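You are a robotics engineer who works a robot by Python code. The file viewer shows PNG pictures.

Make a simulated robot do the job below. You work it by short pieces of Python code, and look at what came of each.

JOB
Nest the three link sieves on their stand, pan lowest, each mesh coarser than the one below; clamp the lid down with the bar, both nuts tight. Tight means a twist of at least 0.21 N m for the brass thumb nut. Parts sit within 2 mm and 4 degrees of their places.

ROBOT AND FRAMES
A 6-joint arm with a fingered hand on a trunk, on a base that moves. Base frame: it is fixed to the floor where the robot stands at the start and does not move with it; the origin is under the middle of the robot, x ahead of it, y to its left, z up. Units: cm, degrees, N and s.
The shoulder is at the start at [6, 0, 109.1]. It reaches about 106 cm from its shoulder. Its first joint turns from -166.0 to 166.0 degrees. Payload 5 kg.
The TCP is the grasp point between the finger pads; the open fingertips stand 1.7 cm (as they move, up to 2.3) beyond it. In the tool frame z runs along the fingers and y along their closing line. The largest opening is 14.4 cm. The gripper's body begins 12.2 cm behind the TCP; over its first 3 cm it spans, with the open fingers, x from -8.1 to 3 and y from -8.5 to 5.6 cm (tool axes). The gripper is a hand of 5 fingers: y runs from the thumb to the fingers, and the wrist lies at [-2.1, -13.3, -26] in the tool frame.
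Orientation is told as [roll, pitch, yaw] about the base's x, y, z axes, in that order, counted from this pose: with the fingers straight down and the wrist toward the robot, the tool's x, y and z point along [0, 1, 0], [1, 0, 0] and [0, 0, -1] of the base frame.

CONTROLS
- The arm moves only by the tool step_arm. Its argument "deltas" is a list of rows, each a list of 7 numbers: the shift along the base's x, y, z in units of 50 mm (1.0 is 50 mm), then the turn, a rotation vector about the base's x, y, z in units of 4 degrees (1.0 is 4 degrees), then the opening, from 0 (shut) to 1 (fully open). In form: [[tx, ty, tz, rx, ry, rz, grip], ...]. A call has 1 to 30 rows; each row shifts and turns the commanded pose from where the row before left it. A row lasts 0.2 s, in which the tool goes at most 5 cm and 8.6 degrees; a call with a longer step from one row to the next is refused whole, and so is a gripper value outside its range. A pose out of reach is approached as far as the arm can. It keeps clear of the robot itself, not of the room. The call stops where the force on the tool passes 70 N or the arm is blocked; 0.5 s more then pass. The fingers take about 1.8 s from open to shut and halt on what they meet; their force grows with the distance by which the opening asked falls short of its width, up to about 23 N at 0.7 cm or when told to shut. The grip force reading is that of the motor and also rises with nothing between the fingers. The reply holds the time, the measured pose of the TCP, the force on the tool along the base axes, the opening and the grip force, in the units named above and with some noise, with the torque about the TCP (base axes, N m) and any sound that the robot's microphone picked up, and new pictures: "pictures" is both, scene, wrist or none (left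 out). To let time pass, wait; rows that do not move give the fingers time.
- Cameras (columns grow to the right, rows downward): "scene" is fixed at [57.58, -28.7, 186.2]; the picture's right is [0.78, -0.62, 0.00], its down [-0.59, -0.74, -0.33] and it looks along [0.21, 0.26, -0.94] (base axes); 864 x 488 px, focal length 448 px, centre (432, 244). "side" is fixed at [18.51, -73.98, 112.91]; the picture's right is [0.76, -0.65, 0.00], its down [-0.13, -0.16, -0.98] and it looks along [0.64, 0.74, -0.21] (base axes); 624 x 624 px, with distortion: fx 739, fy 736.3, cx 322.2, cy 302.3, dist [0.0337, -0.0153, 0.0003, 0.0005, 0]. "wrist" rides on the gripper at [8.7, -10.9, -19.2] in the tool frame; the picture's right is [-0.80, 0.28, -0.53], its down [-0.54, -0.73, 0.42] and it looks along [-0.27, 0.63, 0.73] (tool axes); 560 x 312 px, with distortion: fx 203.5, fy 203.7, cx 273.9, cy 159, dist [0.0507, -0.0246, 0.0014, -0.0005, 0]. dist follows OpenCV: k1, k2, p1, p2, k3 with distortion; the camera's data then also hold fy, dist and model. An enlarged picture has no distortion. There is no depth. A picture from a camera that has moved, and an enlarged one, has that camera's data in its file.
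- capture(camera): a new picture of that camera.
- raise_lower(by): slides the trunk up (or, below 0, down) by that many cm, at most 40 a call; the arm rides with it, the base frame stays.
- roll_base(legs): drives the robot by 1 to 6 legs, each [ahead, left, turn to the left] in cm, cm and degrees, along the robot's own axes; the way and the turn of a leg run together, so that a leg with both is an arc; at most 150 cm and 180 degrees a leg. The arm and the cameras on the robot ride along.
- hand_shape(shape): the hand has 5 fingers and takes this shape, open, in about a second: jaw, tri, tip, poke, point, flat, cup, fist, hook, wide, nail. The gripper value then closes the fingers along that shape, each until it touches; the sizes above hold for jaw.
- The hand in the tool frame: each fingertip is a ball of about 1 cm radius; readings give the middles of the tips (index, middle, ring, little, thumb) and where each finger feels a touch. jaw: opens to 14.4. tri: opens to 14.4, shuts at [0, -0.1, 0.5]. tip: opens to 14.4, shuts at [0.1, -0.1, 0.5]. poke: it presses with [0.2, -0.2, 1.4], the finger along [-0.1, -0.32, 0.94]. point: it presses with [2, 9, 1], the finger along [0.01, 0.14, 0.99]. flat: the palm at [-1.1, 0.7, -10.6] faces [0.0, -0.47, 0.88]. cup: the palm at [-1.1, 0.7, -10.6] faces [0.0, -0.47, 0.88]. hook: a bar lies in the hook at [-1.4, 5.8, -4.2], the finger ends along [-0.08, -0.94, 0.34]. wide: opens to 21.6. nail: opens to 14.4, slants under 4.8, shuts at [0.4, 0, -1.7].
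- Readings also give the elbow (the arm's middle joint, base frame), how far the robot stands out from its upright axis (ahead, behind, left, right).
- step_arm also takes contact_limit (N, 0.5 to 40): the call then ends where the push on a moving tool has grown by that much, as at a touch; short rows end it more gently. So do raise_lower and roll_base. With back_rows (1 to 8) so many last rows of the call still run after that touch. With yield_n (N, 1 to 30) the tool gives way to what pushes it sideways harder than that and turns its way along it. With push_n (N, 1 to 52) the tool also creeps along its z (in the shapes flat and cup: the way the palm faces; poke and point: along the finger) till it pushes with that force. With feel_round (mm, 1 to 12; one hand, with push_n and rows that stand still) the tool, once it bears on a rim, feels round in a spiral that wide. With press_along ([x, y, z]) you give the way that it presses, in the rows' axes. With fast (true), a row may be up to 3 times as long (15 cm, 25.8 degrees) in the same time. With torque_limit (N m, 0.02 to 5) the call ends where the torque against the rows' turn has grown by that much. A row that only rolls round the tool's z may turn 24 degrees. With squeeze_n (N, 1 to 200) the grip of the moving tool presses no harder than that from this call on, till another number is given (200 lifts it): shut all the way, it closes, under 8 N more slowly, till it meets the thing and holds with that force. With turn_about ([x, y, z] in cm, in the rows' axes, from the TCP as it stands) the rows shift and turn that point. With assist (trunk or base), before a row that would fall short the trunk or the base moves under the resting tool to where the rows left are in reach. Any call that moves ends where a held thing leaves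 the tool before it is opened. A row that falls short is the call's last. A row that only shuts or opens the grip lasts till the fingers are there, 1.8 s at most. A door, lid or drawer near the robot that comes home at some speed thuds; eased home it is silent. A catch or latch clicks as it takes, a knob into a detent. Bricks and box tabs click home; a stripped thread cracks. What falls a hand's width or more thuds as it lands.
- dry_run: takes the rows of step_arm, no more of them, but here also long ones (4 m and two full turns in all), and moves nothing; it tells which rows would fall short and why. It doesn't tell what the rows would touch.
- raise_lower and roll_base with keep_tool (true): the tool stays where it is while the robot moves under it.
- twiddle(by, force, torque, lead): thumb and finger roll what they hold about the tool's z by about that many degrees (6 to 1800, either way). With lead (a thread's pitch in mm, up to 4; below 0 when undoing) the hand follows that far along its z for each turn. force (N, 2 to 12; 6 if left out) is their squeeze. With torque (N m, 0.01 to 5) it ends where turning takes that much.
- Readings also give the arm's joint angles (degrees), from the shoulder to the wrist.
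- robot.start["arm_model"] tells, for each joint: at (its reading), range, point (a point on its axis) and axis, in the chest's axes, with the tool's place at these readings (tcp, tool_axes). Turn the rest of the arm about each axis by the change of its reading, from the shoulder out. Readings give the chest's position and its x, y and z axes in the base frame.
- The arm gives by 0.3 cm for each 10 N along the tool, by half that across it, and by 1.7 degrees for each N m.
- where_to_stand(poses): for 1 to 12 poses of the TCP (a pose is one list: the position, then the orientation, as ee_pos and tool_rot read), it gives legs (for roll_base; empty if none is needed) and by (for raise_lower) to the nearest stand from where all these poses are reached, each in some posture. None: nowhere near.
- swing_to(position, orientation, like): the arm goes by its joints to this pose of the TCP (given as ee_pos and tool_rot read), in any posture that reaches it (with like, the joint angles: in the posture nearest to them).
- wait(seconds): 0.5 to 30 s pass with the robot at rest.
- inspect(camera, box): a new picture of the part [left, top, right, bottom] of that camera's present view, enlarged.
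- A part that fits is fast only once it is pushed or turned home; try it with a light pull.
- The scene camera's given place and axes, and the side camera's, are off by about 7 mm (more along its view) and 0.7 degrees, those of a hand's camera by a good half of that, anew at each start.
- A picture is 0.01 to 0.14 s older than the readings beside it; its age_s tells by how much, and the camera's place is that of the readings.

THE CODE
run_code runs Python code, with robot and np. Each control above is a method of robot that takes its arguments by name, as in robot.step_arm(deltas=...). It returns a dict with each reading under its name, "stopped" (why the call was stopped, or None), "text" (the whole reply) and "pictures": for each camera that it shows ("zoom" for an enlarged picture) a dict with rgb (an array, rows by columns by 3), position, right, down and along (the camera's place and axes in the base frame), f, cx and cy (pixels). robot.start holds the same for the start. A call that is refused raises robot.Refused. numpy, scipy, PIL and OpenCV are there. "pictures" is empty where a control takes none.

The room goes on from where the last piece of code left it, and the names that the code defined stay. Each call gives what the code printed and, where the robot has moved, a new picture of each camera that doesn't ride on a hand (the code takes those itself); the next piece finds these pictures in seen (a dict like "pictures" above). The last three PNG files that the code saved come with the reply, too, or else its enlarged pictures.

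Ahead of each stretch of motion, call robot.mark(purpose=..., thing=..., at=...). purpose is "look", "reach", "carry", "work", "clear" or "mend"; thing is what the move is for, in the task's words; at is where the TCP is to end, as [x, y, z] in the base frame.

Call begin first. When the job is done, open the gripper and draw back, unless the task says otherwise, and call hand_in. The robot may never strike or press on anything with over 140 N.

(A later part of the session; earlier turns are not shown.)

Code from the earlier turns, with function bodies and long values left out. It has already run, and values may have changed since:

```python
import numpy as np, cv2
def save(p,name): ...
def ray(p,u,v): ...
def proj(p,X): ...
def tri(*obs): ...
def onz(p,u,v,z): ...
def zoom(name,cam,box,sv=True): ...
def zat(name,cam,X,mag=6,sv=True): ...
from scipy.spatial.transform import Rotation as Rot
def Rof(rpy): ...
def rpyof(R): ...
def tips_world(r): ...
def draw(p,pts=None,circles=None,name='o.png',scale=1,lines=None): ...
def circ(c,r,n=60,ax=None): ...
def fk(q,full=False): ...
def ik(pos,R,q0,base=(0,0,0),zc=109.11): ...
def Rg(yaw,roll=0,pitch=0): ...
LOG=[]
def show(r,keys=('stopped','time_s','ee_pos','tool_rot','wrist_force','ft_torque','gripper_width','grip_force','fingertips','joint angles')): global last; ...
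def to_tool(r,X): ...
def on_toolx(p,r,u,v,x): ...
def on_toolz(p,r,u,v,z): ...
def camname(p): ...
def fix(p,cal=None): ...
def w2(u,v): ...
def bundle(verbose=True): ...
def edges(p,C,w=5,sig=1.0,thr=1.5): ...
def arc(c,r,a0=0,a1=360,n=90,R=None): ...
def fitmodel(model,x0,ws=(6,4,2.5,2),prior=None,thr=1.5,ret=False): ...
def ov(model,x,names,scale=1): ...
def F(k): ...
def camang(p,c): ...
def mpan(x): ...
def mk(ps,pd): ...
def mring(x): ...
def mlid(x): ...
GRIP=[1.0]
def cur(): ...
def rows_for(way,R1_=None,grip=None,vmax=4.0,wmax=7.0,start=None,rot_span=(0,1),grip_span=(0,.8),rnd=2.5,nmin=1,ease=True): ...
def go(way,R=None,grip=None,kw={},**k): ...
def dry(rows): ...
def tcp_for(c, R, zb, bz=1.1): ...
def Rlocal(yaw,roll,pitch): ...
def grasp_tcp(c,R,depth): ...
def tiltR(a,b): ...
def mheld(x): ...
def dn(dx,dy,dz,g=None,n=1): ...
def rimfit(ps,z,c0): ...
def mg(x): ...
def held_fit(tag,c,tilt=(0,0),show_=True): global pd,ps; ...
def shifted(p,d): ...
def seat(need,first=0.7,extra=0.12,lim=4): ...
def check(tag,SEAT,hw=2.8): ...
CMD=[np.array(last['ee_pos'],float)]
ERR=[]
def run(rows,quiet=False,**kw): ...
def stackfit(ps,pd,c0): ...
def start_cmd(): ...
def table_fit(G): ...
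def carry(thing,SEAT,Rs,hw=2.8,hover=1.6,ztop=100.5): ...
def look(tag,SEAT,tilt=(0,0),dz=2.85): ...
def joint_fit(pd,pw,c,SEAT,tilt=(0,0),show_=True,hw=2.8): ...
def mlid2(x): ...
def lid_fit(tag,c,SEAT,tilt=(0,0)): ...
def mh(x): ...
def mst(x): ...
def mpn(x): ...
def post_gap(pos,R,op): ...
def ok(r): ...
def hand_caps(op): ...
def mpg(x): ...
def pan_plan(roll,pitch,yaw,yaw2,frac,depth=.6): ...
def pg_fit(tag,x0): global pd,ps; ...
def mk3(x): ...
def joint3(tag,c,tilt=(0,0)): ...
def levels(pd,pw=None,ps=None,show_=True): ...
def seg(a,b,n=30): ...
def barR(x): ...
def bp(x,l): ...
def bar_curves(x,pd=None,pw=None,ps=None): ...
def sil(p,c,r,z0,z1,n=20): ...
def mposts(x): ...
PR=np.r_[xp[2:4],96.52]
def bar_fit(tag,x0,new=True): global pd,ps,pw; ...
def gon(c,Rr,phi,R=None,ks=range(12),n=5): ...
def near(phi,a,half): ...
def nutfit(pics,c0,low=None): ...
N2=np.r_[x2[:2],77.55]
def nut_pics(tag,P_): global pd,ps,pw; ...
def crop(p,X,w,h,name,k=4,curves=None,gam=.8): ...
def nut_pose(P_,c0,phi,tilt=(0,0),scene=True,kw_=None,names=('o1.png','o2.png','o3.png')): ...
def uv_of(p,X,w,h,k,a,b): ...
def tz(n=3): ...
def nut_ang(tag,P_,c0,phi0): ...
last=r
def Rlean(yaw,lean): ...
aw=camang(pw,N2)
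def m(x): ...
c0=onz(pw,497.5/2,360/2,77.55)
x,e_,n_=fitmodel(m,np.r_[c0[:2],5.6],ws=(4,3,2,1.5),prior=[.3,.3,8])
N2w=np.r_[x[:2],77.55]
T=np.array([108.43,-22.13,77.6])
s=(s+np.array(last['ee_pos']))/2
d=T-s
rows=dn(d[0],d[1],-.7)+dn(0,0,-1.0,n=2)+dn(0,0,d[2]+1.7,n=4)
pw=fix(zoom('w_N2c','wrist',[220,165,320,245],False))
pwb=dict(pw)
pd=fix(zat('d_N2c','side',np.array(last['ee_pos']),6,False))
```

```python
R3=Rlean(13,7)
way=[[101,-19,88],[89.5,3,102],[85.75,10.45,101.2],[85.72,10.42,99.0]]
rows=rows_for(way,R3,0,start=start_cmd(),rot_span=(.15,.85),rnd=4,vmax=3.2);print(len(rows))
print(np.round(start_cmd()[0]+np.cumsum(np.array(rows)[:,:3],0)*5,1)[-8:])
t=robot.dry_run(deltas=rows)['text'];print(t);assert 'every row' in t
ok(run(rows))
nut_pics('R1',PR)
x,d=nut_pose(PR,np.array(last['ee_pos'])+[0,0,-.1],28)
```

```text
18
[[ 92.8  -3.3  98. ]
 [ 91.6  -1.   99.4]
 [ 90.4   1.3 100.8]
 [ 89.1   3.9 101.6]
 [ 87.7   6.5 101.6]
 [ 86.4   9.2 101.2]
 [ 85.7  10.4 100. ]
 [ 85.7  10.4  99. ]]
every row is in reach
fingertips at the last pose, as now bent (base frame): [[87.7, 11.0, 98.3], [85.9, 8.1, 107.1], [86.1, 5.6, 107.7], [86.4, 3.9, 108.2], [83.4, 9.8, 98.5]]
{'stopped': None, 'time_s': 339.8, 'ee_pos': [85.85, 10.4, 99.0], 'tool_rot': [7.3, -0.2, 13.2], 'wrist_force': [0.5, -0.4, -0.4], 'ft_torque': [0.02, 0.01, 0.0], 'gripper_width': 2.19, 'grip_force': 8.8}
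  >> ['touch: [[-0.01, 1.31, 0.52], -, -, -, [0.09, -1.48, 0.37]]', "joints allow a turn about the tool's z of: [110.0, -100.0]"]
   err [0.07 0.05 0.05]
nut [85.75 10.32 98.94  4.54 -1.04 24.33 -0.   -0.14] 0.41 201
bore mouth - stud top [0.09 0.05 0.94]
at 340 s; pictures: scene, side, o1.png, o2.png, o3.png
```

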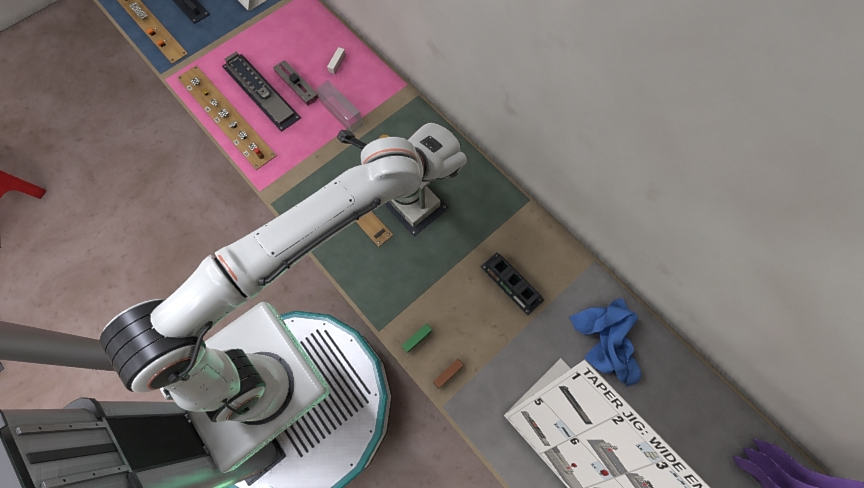

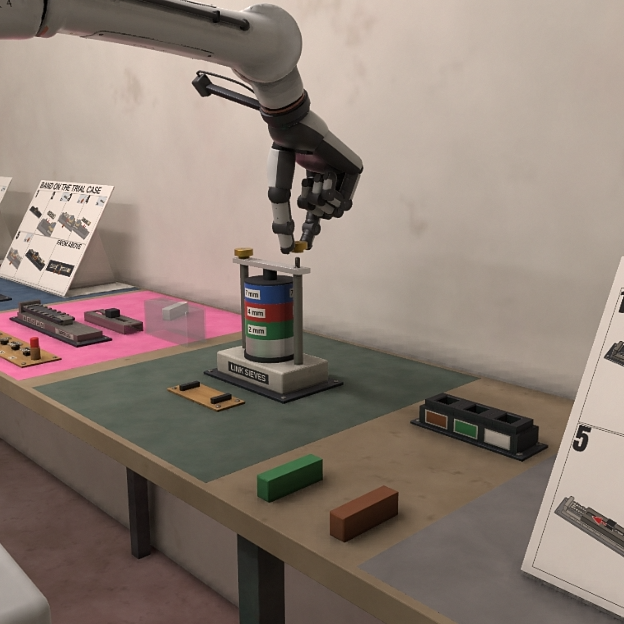

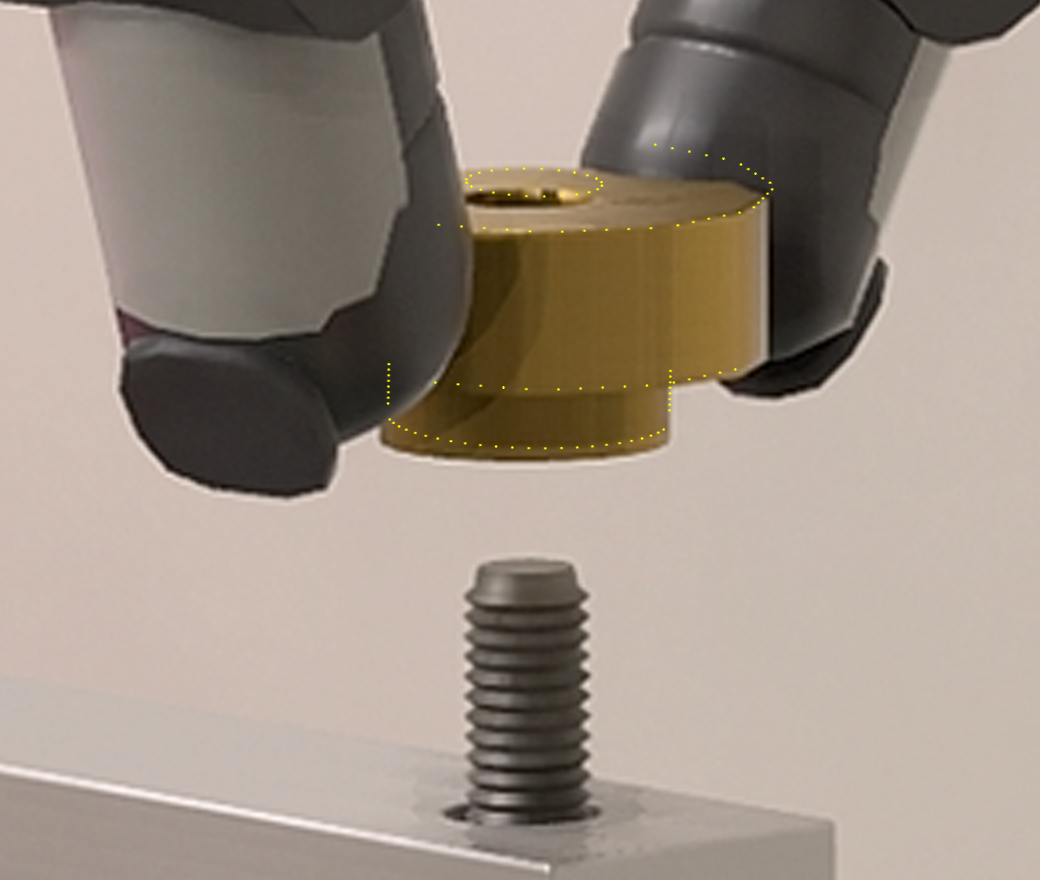

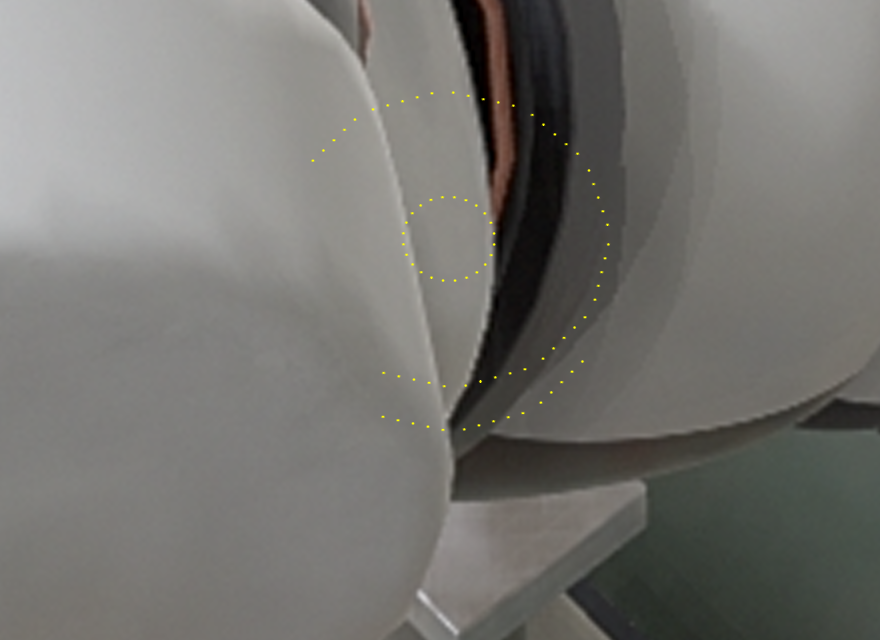

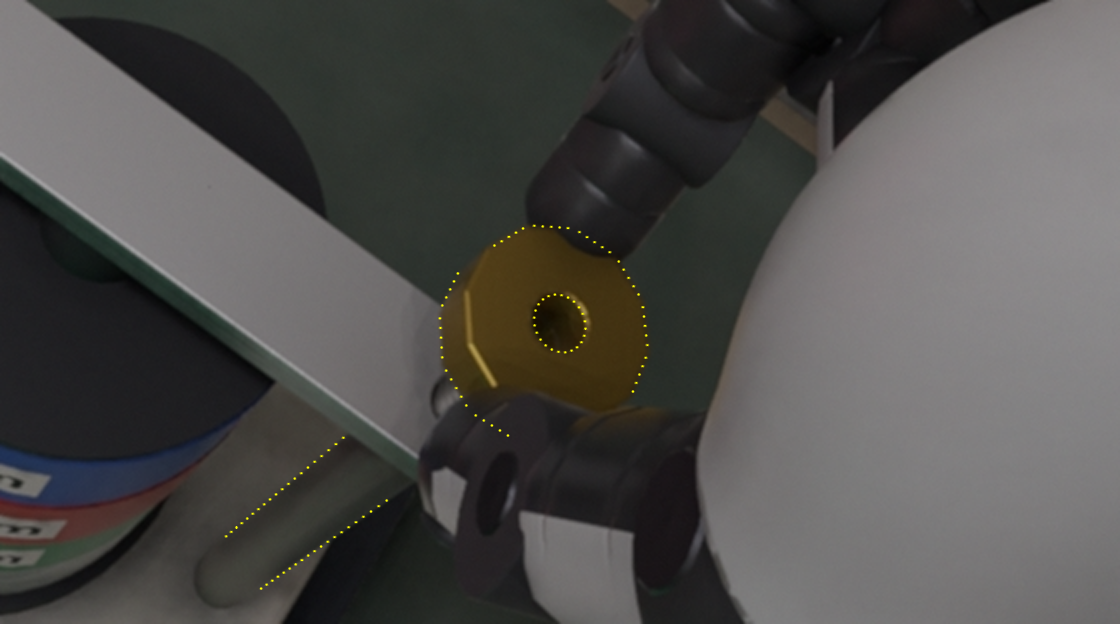

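```python
for c0,ph in (([85.72,10.38,98.85],25),([85.8,10.45,98.83],27),([85.66,10.33,98.85],23)):
    x,d=nut_pose(PR,np.array(c0),ph,scene=False)
crop(pd,PR,100,100,'o2.png',curves=[arc(PR,.31,n=24)[:,0],arc(PR-[0,0,.3],.4,n=24)[:,0]])
```

```text
nut [85.71 10.36 98.81  0.02 -0.15 22.43 -0.11 -0.11] 0.24 221
bore mouth - stud top [ 0.03 -0.03  0.81]
nut [85.71 10.37 98.82  0.06 -0.21 22.38 -0.12 -0.11] 0.24 216
bore mouth - stud top [ 0.03 -0.03  0.82]
nut [85.71 10.36 98.81  0.   -0.15 22.56 -0.11 -0.11] 0.24 223
bore mouth - stud top [ 0.03 -0.03  0.81]
at 340 s; pictures: o1.png, o3.png, o2.png
```

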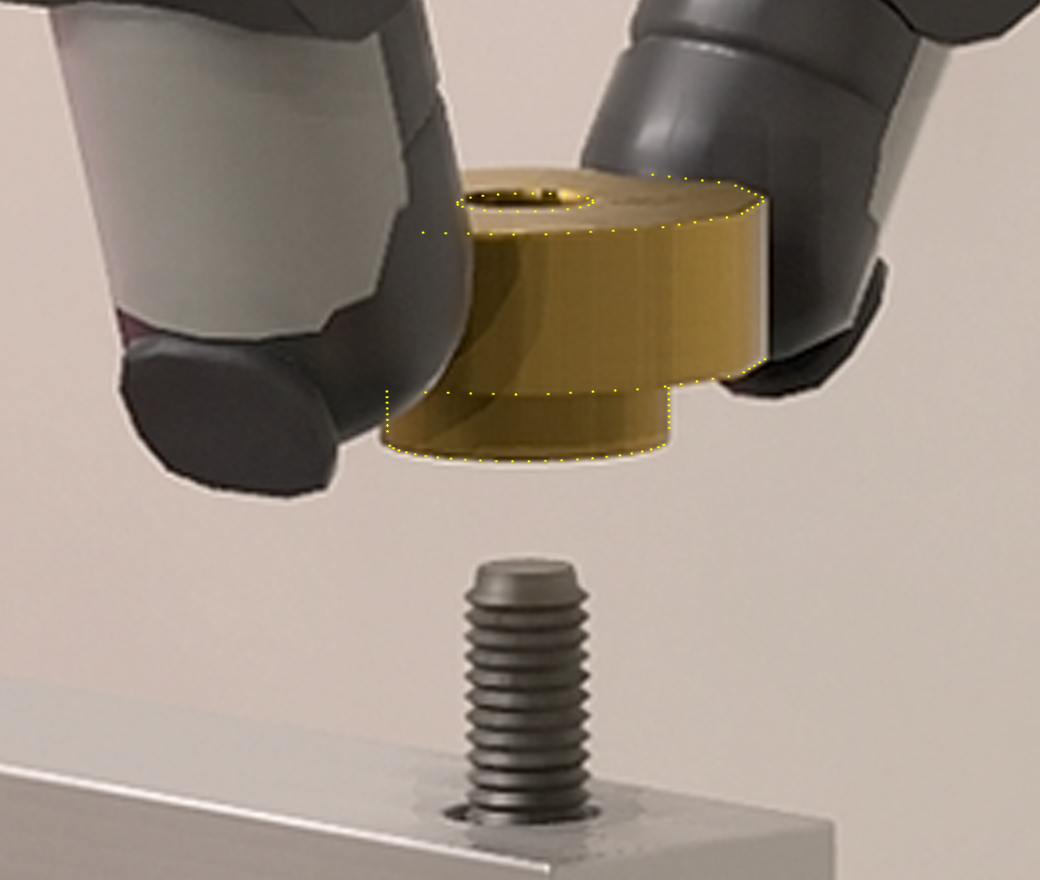

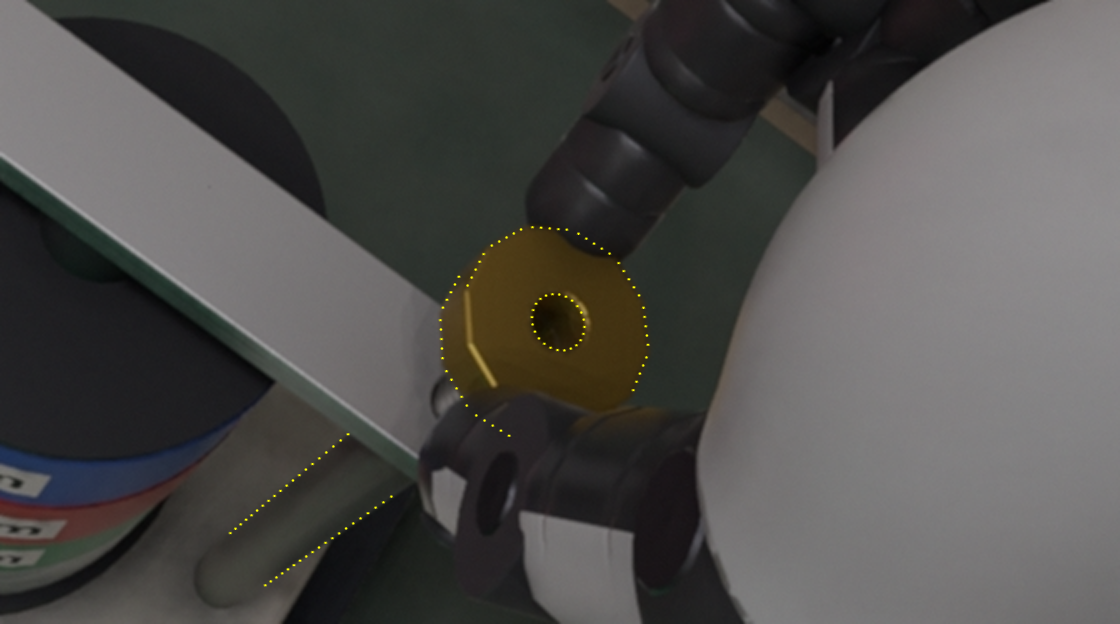

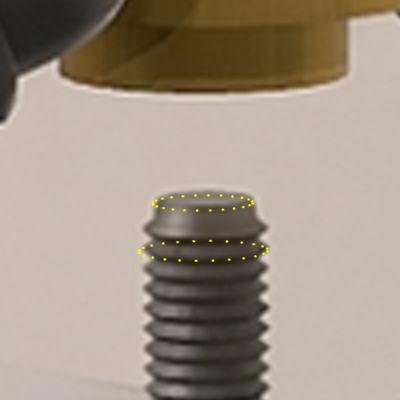

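```python
r=run(dn(-.02,.02,-.6,n=2)+dn(0,0,-1.5,n=8),contact_limit=2.5)
nut_pics('R2',PR)
x,d=nut_pose(PR,np.array([85.69,10.39,last['ee_pos'][2]-.15]),22.5,scene=False)
```

```text
{'stopped': "stopped in row 9: the force on the tool changed by as much as was asked; the commanded pose now lies on the row's line, as far along as the tool got", 'time_s': 342.1, 'ee_pos': [85.78, 10.38, 97.22], 'tool_rot': [7.2, -0.3, 13.2], 'wrist_force': [0.4, -0.9, -0.3], 'ft_torque': [0.01, -0.03, -0.02], 'gripper_width': 2.19, 'grip_force': 9.1}
  >> ['touch: [[0.06, 1.35, 0.59], -, -, -, [0.01, -1.46, 0.39]]', "joints allow a turn about the tool's z of: [120.0, -100.0]", "stopped in row 9: the force on the tool changed by as much as was asked; the commanded pose now lies on the row's line, as far along as the tool got"]
nut [85.72 10.39 97.   -0.38 -0.29 22.56  0.09  0.05] 0.26 215
bore mouth - stud top [ 0.04 -0.01 -1.  ]
at 342 s; pictures: scene, side, o1.png, o3.png
```

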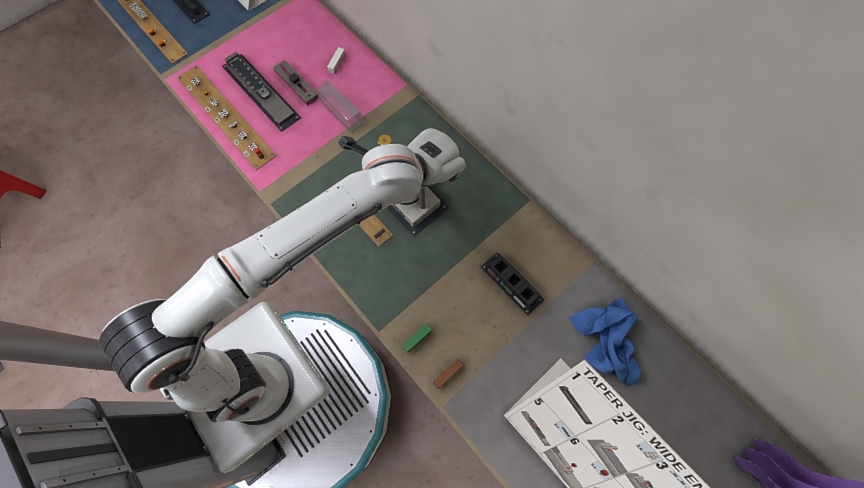

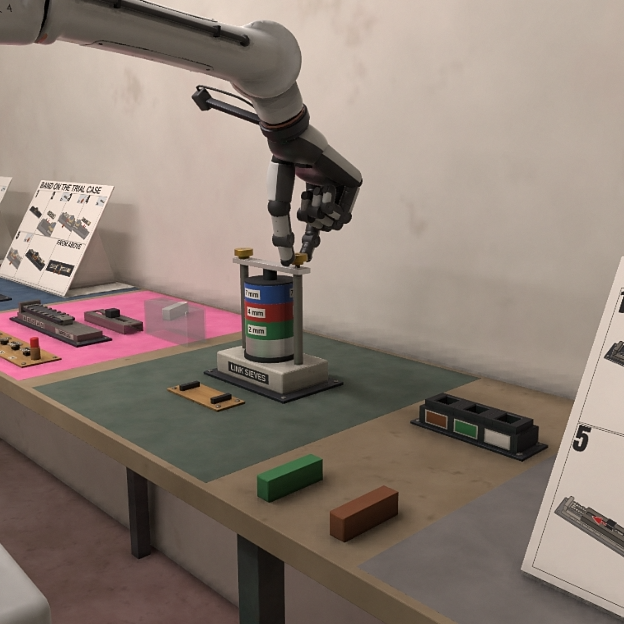

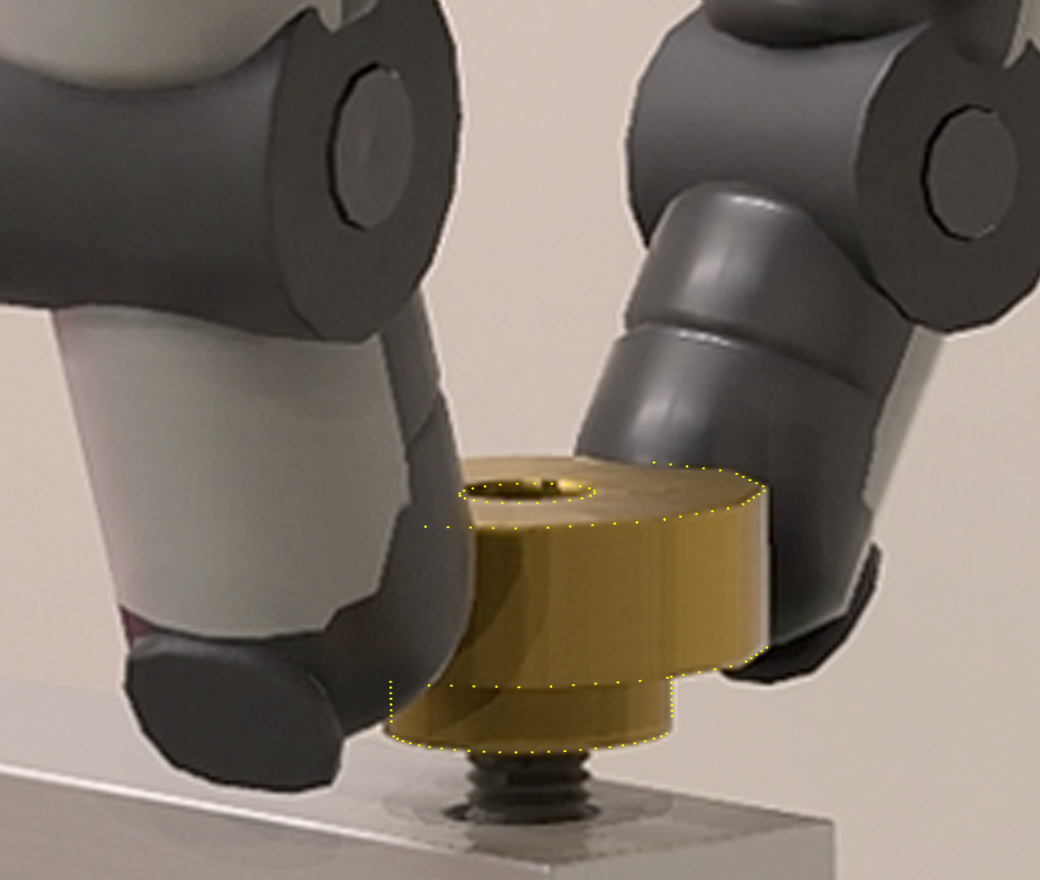

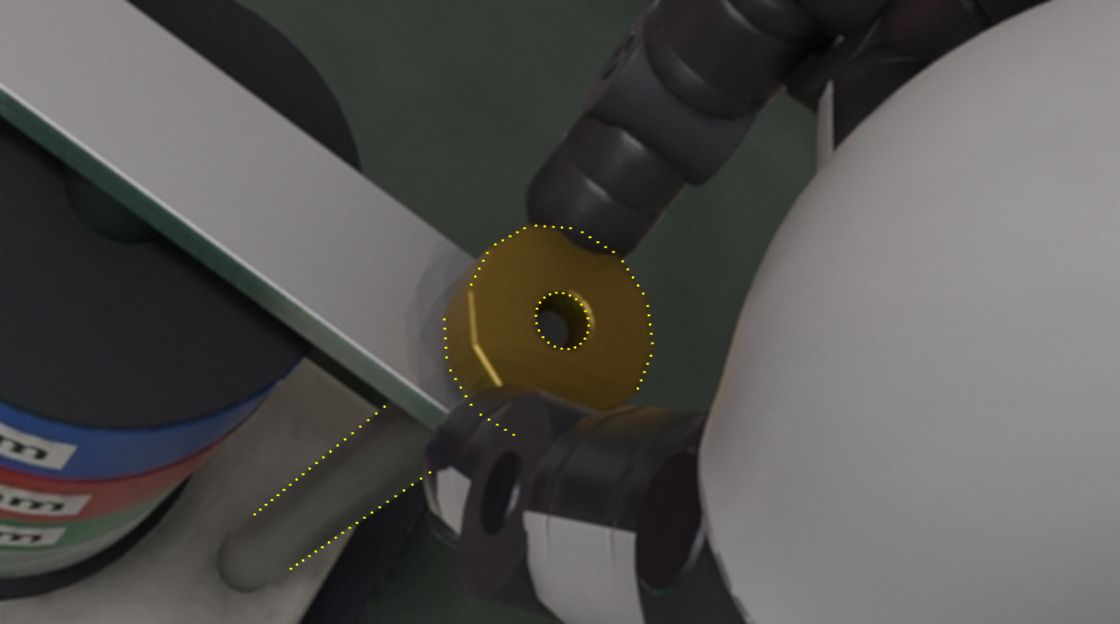

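```python
robot.mark(purpose='work',thing='right brass thumb nut',at=[85.78,10.43,96.6])
ok(run([[0,0,0,0,0,0,.245]]))
assert last['grip_force']<1.5
p0,Ra=cur()
rv=np.degrees(Rot.from_matrix(Rof([0,0,10])@Ra.T).as_rotvec());d=np.array([-.02,.06,-.22])
ok(run([list(map(float,np.r_[d/5/3,rv/4/3,.245]))]*3))
print(tips_world(last)[[0,4]],tips_world(last)[[0,4]].mean(0))
nut_pics('R3',PR)
x,d=nut_pose(PR,np.array([85.69,10.39,97.0]),22.5,scene=False)
```

```text
{'stopped': None, 'time_s': 343.6, 'ee_pos': [85.73, 10.41, 97.23], 'tool_rot': [7.3, -0.2, 13.2], 'wrist_force': [-0.4, -0.8, -0.6], 'ft_torque': [-0.01, 0.0, 0.05], 'gripper_width': 3.59, 'grip_force': 0.0}
  >> ['mean force: [0.42, -0.36, 0.02]', "joints allow a turn about the tool's z of: [120.0, -100.0]"]
   err [-0.05  0.03  0.01]
{'stopped': None, 'time_s': 344.7, 'ee_pos': [85.55, 10.49, 97.06], 'tool_rot': [0.0, 0.1, 9.8], 'wrist_force': [-0.2, 0.7, 0.8], 'ft_torque': [0.02, 0.02, 0.0], 'gripper_width': 3.59, 'grip_force': 0.0}
  >> ["joints allow a turn about the tool's z of: [110.0, -100.0]"]
   err [-0.21  0.05  0.06]
[[88.35 10.99 96.52]
 [82.72  9.93 96.66]] [85.54 10.46 96.59]
nut [85.7  10.38 97.01 -0.37 -0.74 23.11  0.01 -0.07] 0.27 217
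bore mouth - stud top [ 0.03 -0.03 -0.99]
at 345 s; pictures: scene, side, o1.png, o3.png
```

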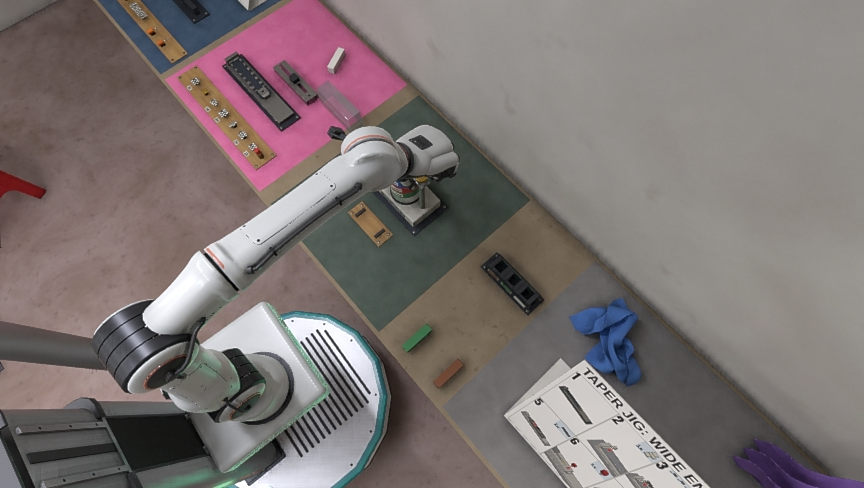

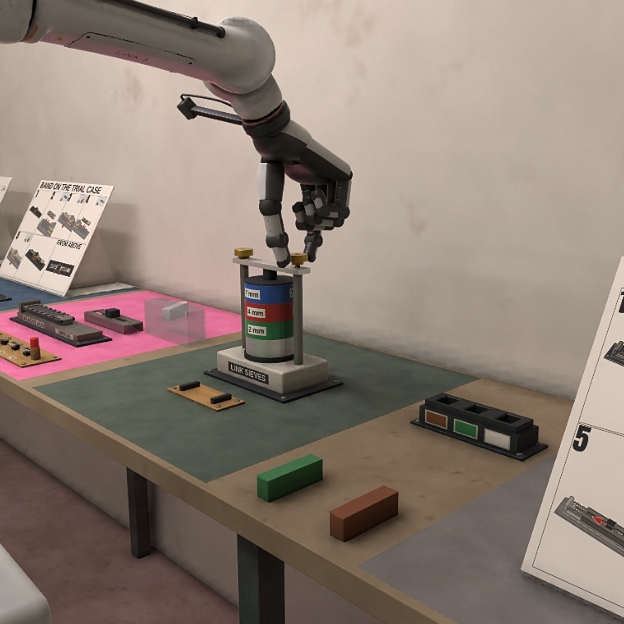

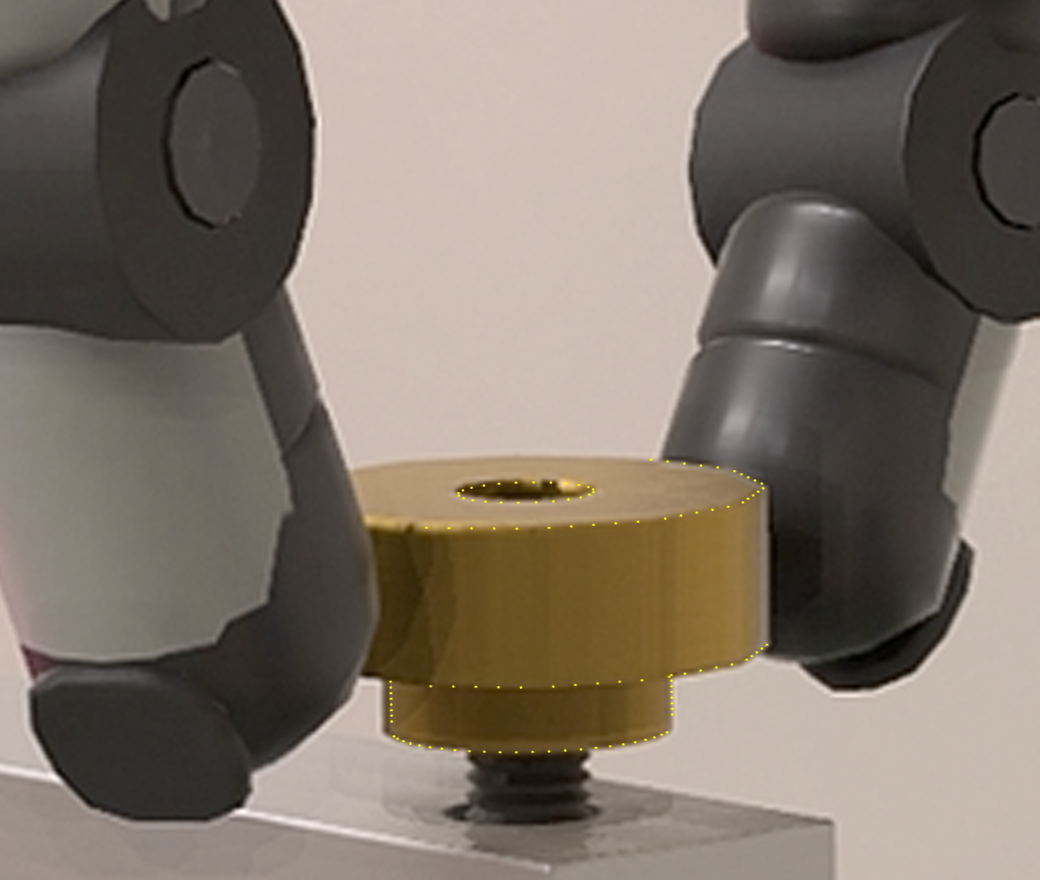

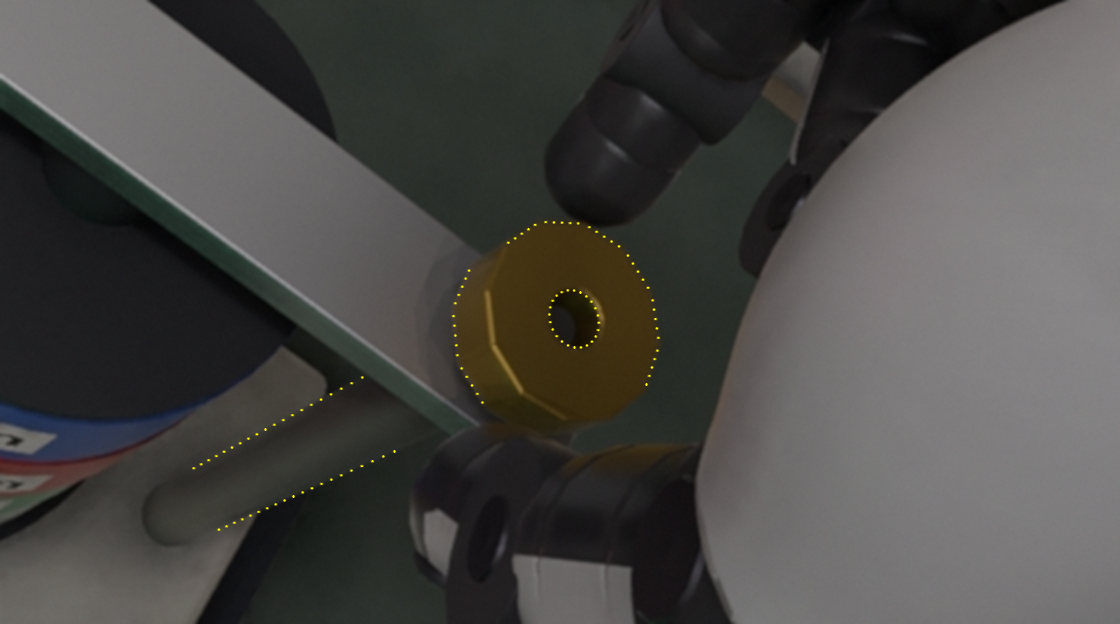

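```python
r=robot.twiddle(by=1080,force=7,torque=0.1,lead=1.25);LOG.append(r);last=r
print(r['text'])
CMD[0]=np.array(last['ee_pos'],float);ERR.clear();GRIP[0]=0.22
nut_pics('R4',PR)
crop(pd,PR+[0,0,-.5],400,320,'o1.png')
draw(pw,None,[],'o2.png',2)
```

```text
time_s: 400.4
ee_pos: [85.7, 10.6, 96.69]
tool_rot: [0.0, 0.1, 9.9]
wrist_force: [0.7, 1.1, 0.2]
mean force: [-0.37, -0.25, 0.09]
ft_torque: [-0.03, -0.01, 0.01]
gripper_width: 3.39
grip_force: 0.0
shape: tip
fingertips: [[0.86, 2.37, 0.53], [-1.22, -0.52, -7.2], [-3.55, -0.89, -8.33], [-5.22, -0.89, -9.17], [-0.87, -2.52, 0.39]]
joint angles: [-7.1, 2.0, 0.0, 95.5, -11.8, 53.0, -17.6]
elbow: [31.94, 0.96, 124.64]
trunk travel left (down, up): [-30.0, 29.0]
robot x, y, heading: [20.9, -0.27, -0.1]
stands out: [71.3, 31.9, 31.9, 31.9]
chest position: [20.9, 0.06, 89.1]
chest axes: [[1.0, 0.0045, -0.0009], [-0.0045, 1.0, -0.0006], [0.0009, 0.0006, 1.0]]
fingers rolled: 1077.0
strokes: 27
at 400 s; pictures: scene, side, o1.png, o2.png
```

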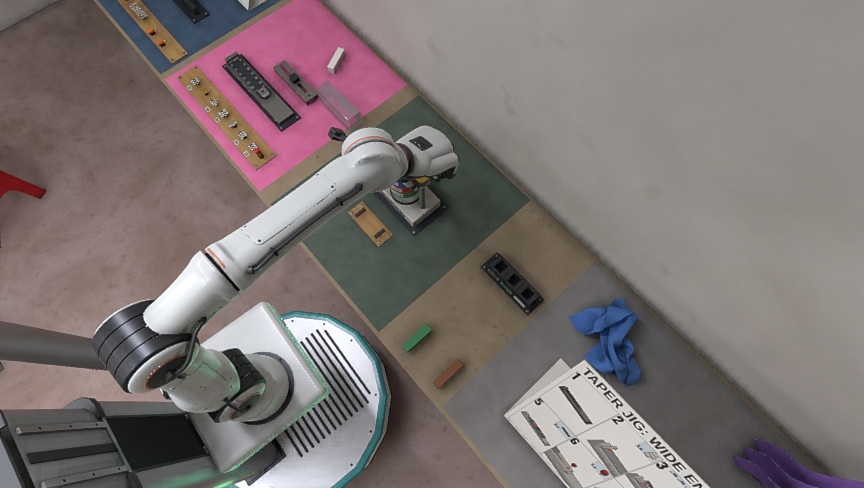

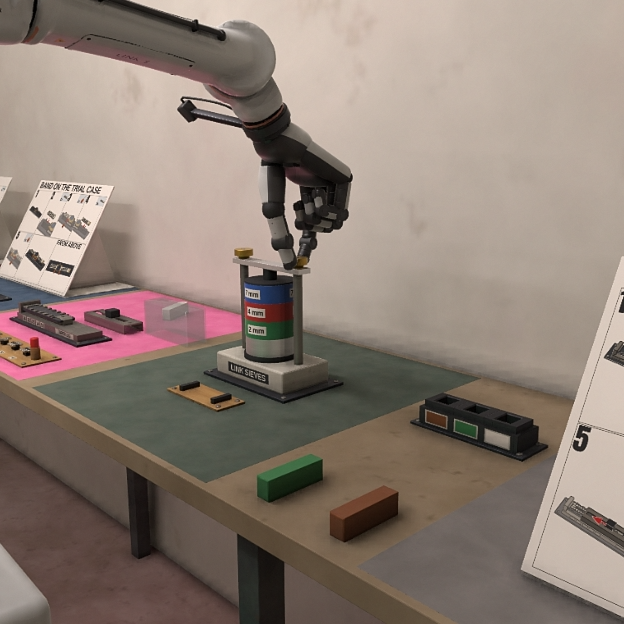

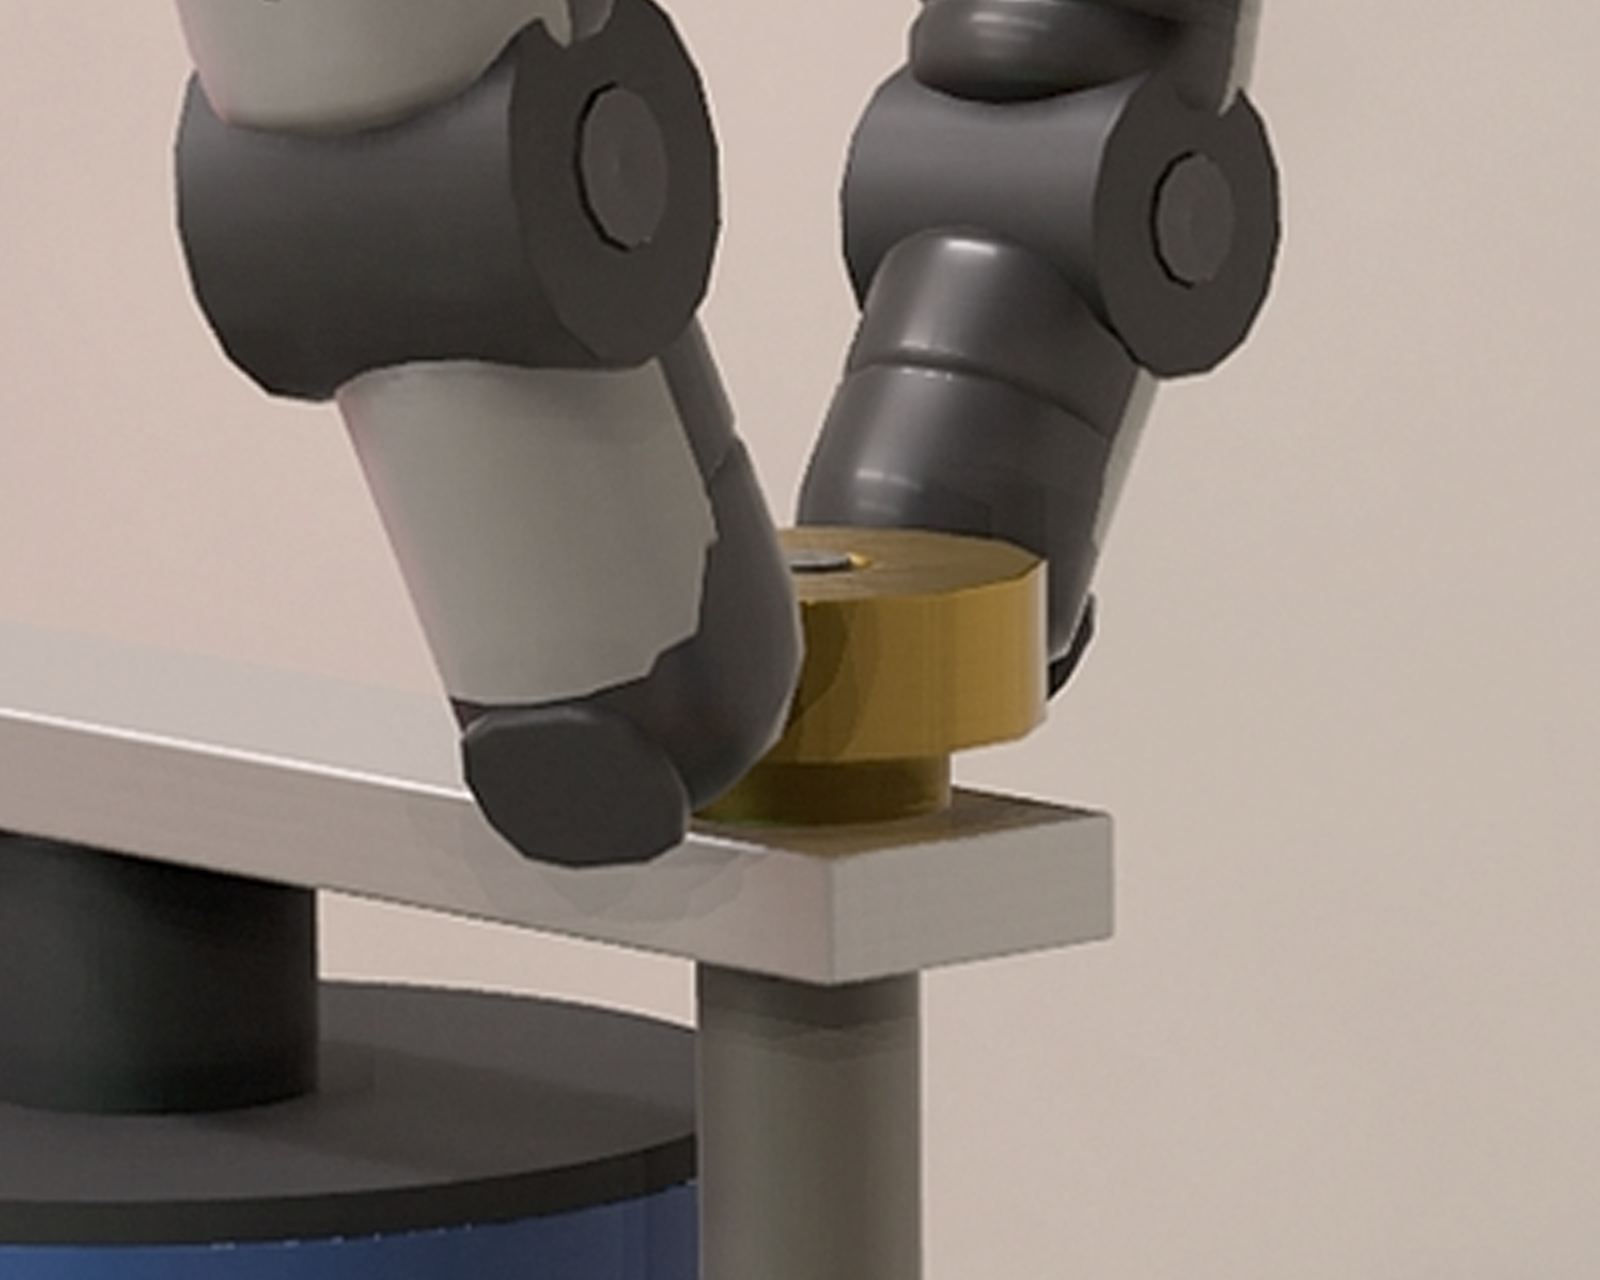

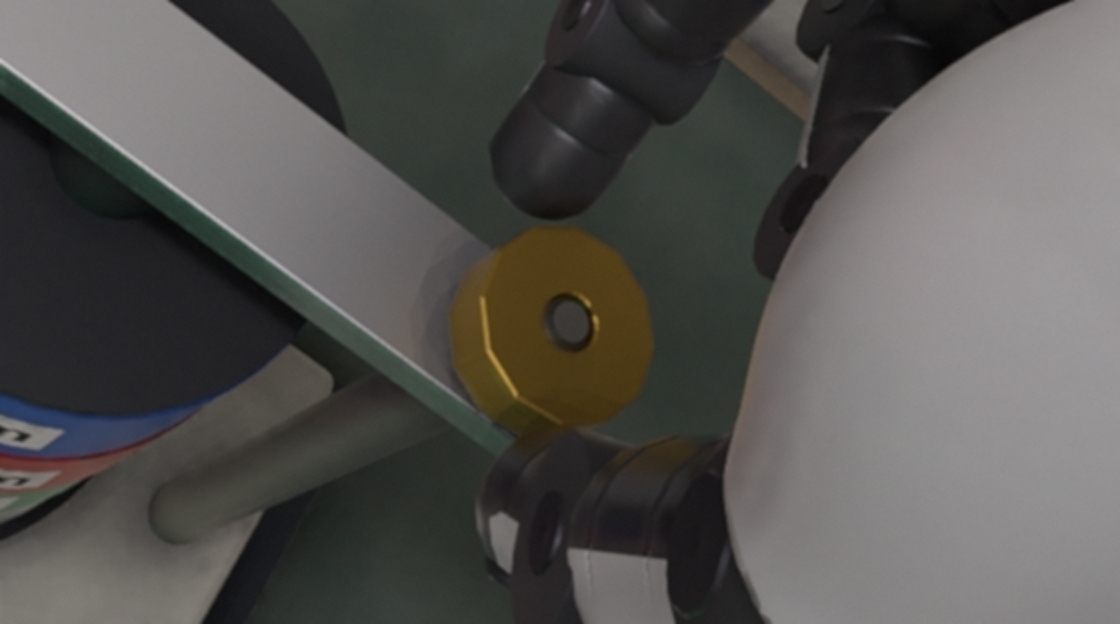

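```python
best=None
for ph in (0,8,16,24):
    x,d=nut_pose(PR,np.array([85.7,10.39,96.53]),ph,scene=False)
```

```text
nut [85.72 10.39 96.49 -0.26 -0.57 -5.41 -0.   -0.09] 0.27 210
bore mouth - stud top [ 0.05 -0.01 -1.51]
nut [85.72 10.39 96.49 -0.41 -0.54  1.29  0.   -0.09] 0.34 202
bore mouth - stud top [ 0.05 -0.01 -1.51]
nut [85.72 10.39 96.49 -0.3  -0.57 23.89 -0.   -0.09] 0.27 209
bore mouth - stud top [ 0.05 -0.01 -1.51]
nut [85.72 10.39 96.49 -0.27 -0.56 24.39 -0.   -0.09] 0.27 205
bore mouth - stud top [ 0.05 -0.01 -1.51]
at 400 s; pictures: o1.png, o3.png
```

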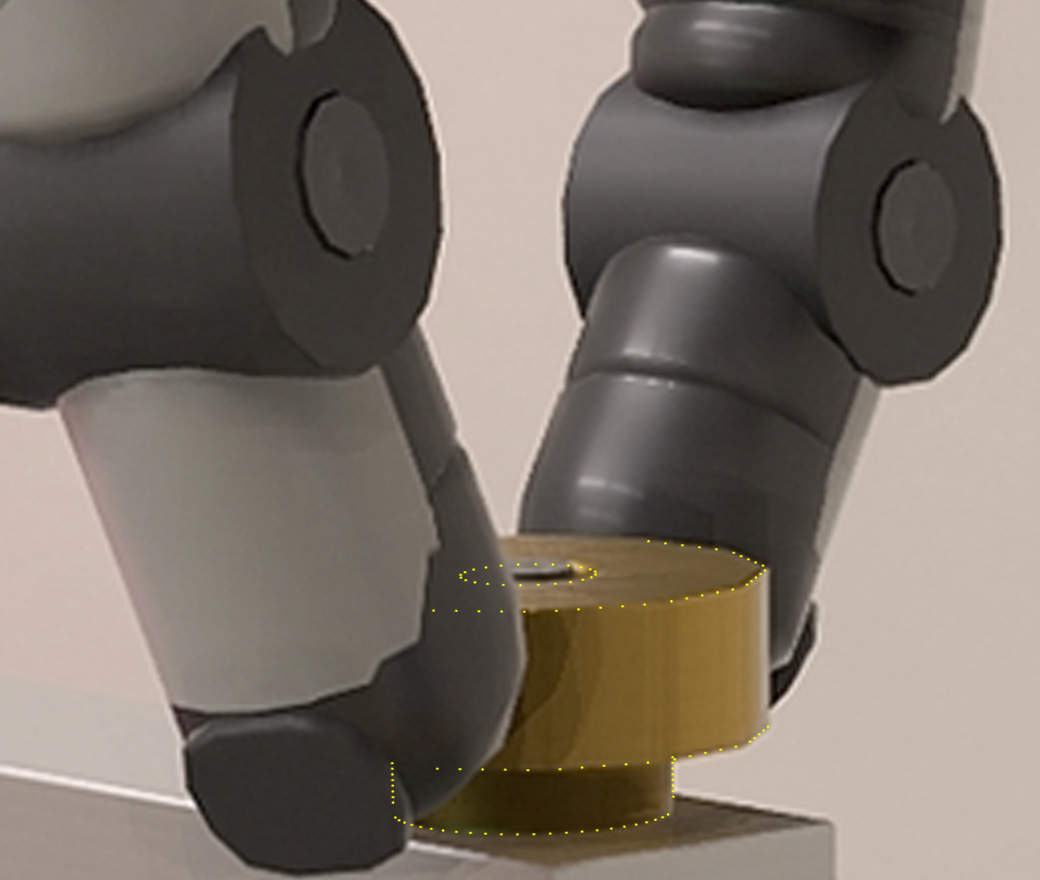

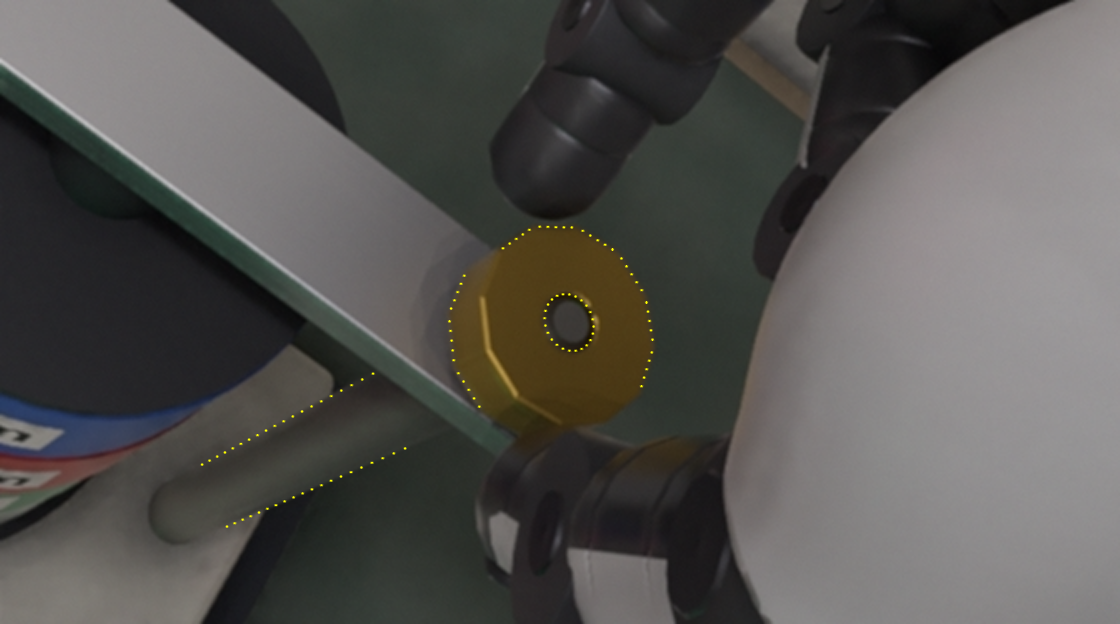

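```python
d=np.array([85.74,10.47,96.6])-np.array(last['ee_pos'])
ok(run([list(map(float,np.r_[d/5/4,0,0,22/4/4,.255]))]*4))
mid=tips_world(last)[[0,4]].mean(0);print('mid',mid)
assert np.linalg.norm(mid[:2]-[85.72,10.44])<.3
ok(run([[0,0,0,0,0,0,0]]*2,squeeze_n=200))
assert last['gripper_width']>1.7 and np.linalg.norm(last['wrist_force'])<6
nut_pics('R5',PR)
r=run([[0,0,0,0,0,-2.5/4,0]]*24,torque_limit=.27)
print(last['fingertips'][0],last['fingertips'][4])
nut_pics('R6',PR)
crop(pd,PR+[0,0,0],400,320,'o1.png')
draw(pw,None,[],'o2.png',2)
```

```text
{'stopped': None, 'time_s': 401.7, 'ee_pos': [85.85, 10.4, 96.6], 'tool_rot': [-0.2, -0.2, 31.9], 'wrist_force': [-0.4, -0.1, 0.0], 'ft_torque': [0.03, 0.01, 0.0], 'gripper_width': 3.64, 'grip_force': 0.0}
  >> ["joints allow a turn about the tool's z of: [140.0, -80.0]"]
   err [ 0.11 -0.07  0.  ]
mid [85.75 10.39 96.09]
{'stopped': None, 'time_s': 403.4, 'ee_pos': [85.81, 10.43, 96.56], 'tool_rot': [-0.1, -0.2, 31.9], 'wrist_force': [-0.9, 0.7, -0.1], 'ft_torque': [0.0, -0.04, 0.1], 'gripper_width': 2.4, 'grip_force': 23.6}
  >> ['mean force: [-0.59, 0.12, -0.02]', 'touch: [[-0.12, 1.36, 0.5], -, -, -, [0.08, -1.49, 0.41]]', "joints allow a turn about the tool's z of: [140.0, -80.0]"]
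   err [ 0.07 -0.04 -0.04]
{'stopped': 'stopped in row 20: the torque grew by the amount asked; the commanded pose is now the measured one', 'time_s': 409.4, 'ee_pos': [85.66, 10.29, 96.54], 'tool_rot': [-0.5, -0.1, -15.1], 'wrist_force': [-1.1, -1.6, 0.2], 'ft_torque': [0.02, 0.0, 0.39], 'gripper_width': 2.31, 'grip_force': 22.7}
  >> ['touch: [[0.0, 1.38, 0.59], -, -, -, [0.08, -1.5, 0.41]]', "joints allow a turn about the tool's z of: [90.0, -130.0]", 'stopped in row 20: the torque grew by the amount asked; the commanded pose is now the measured one']
[0.13, 2.03, 0.42] [-0.07, -2.3, 0.36]
at 409 s; pictures: scene, side, o1.png, o2.png
```

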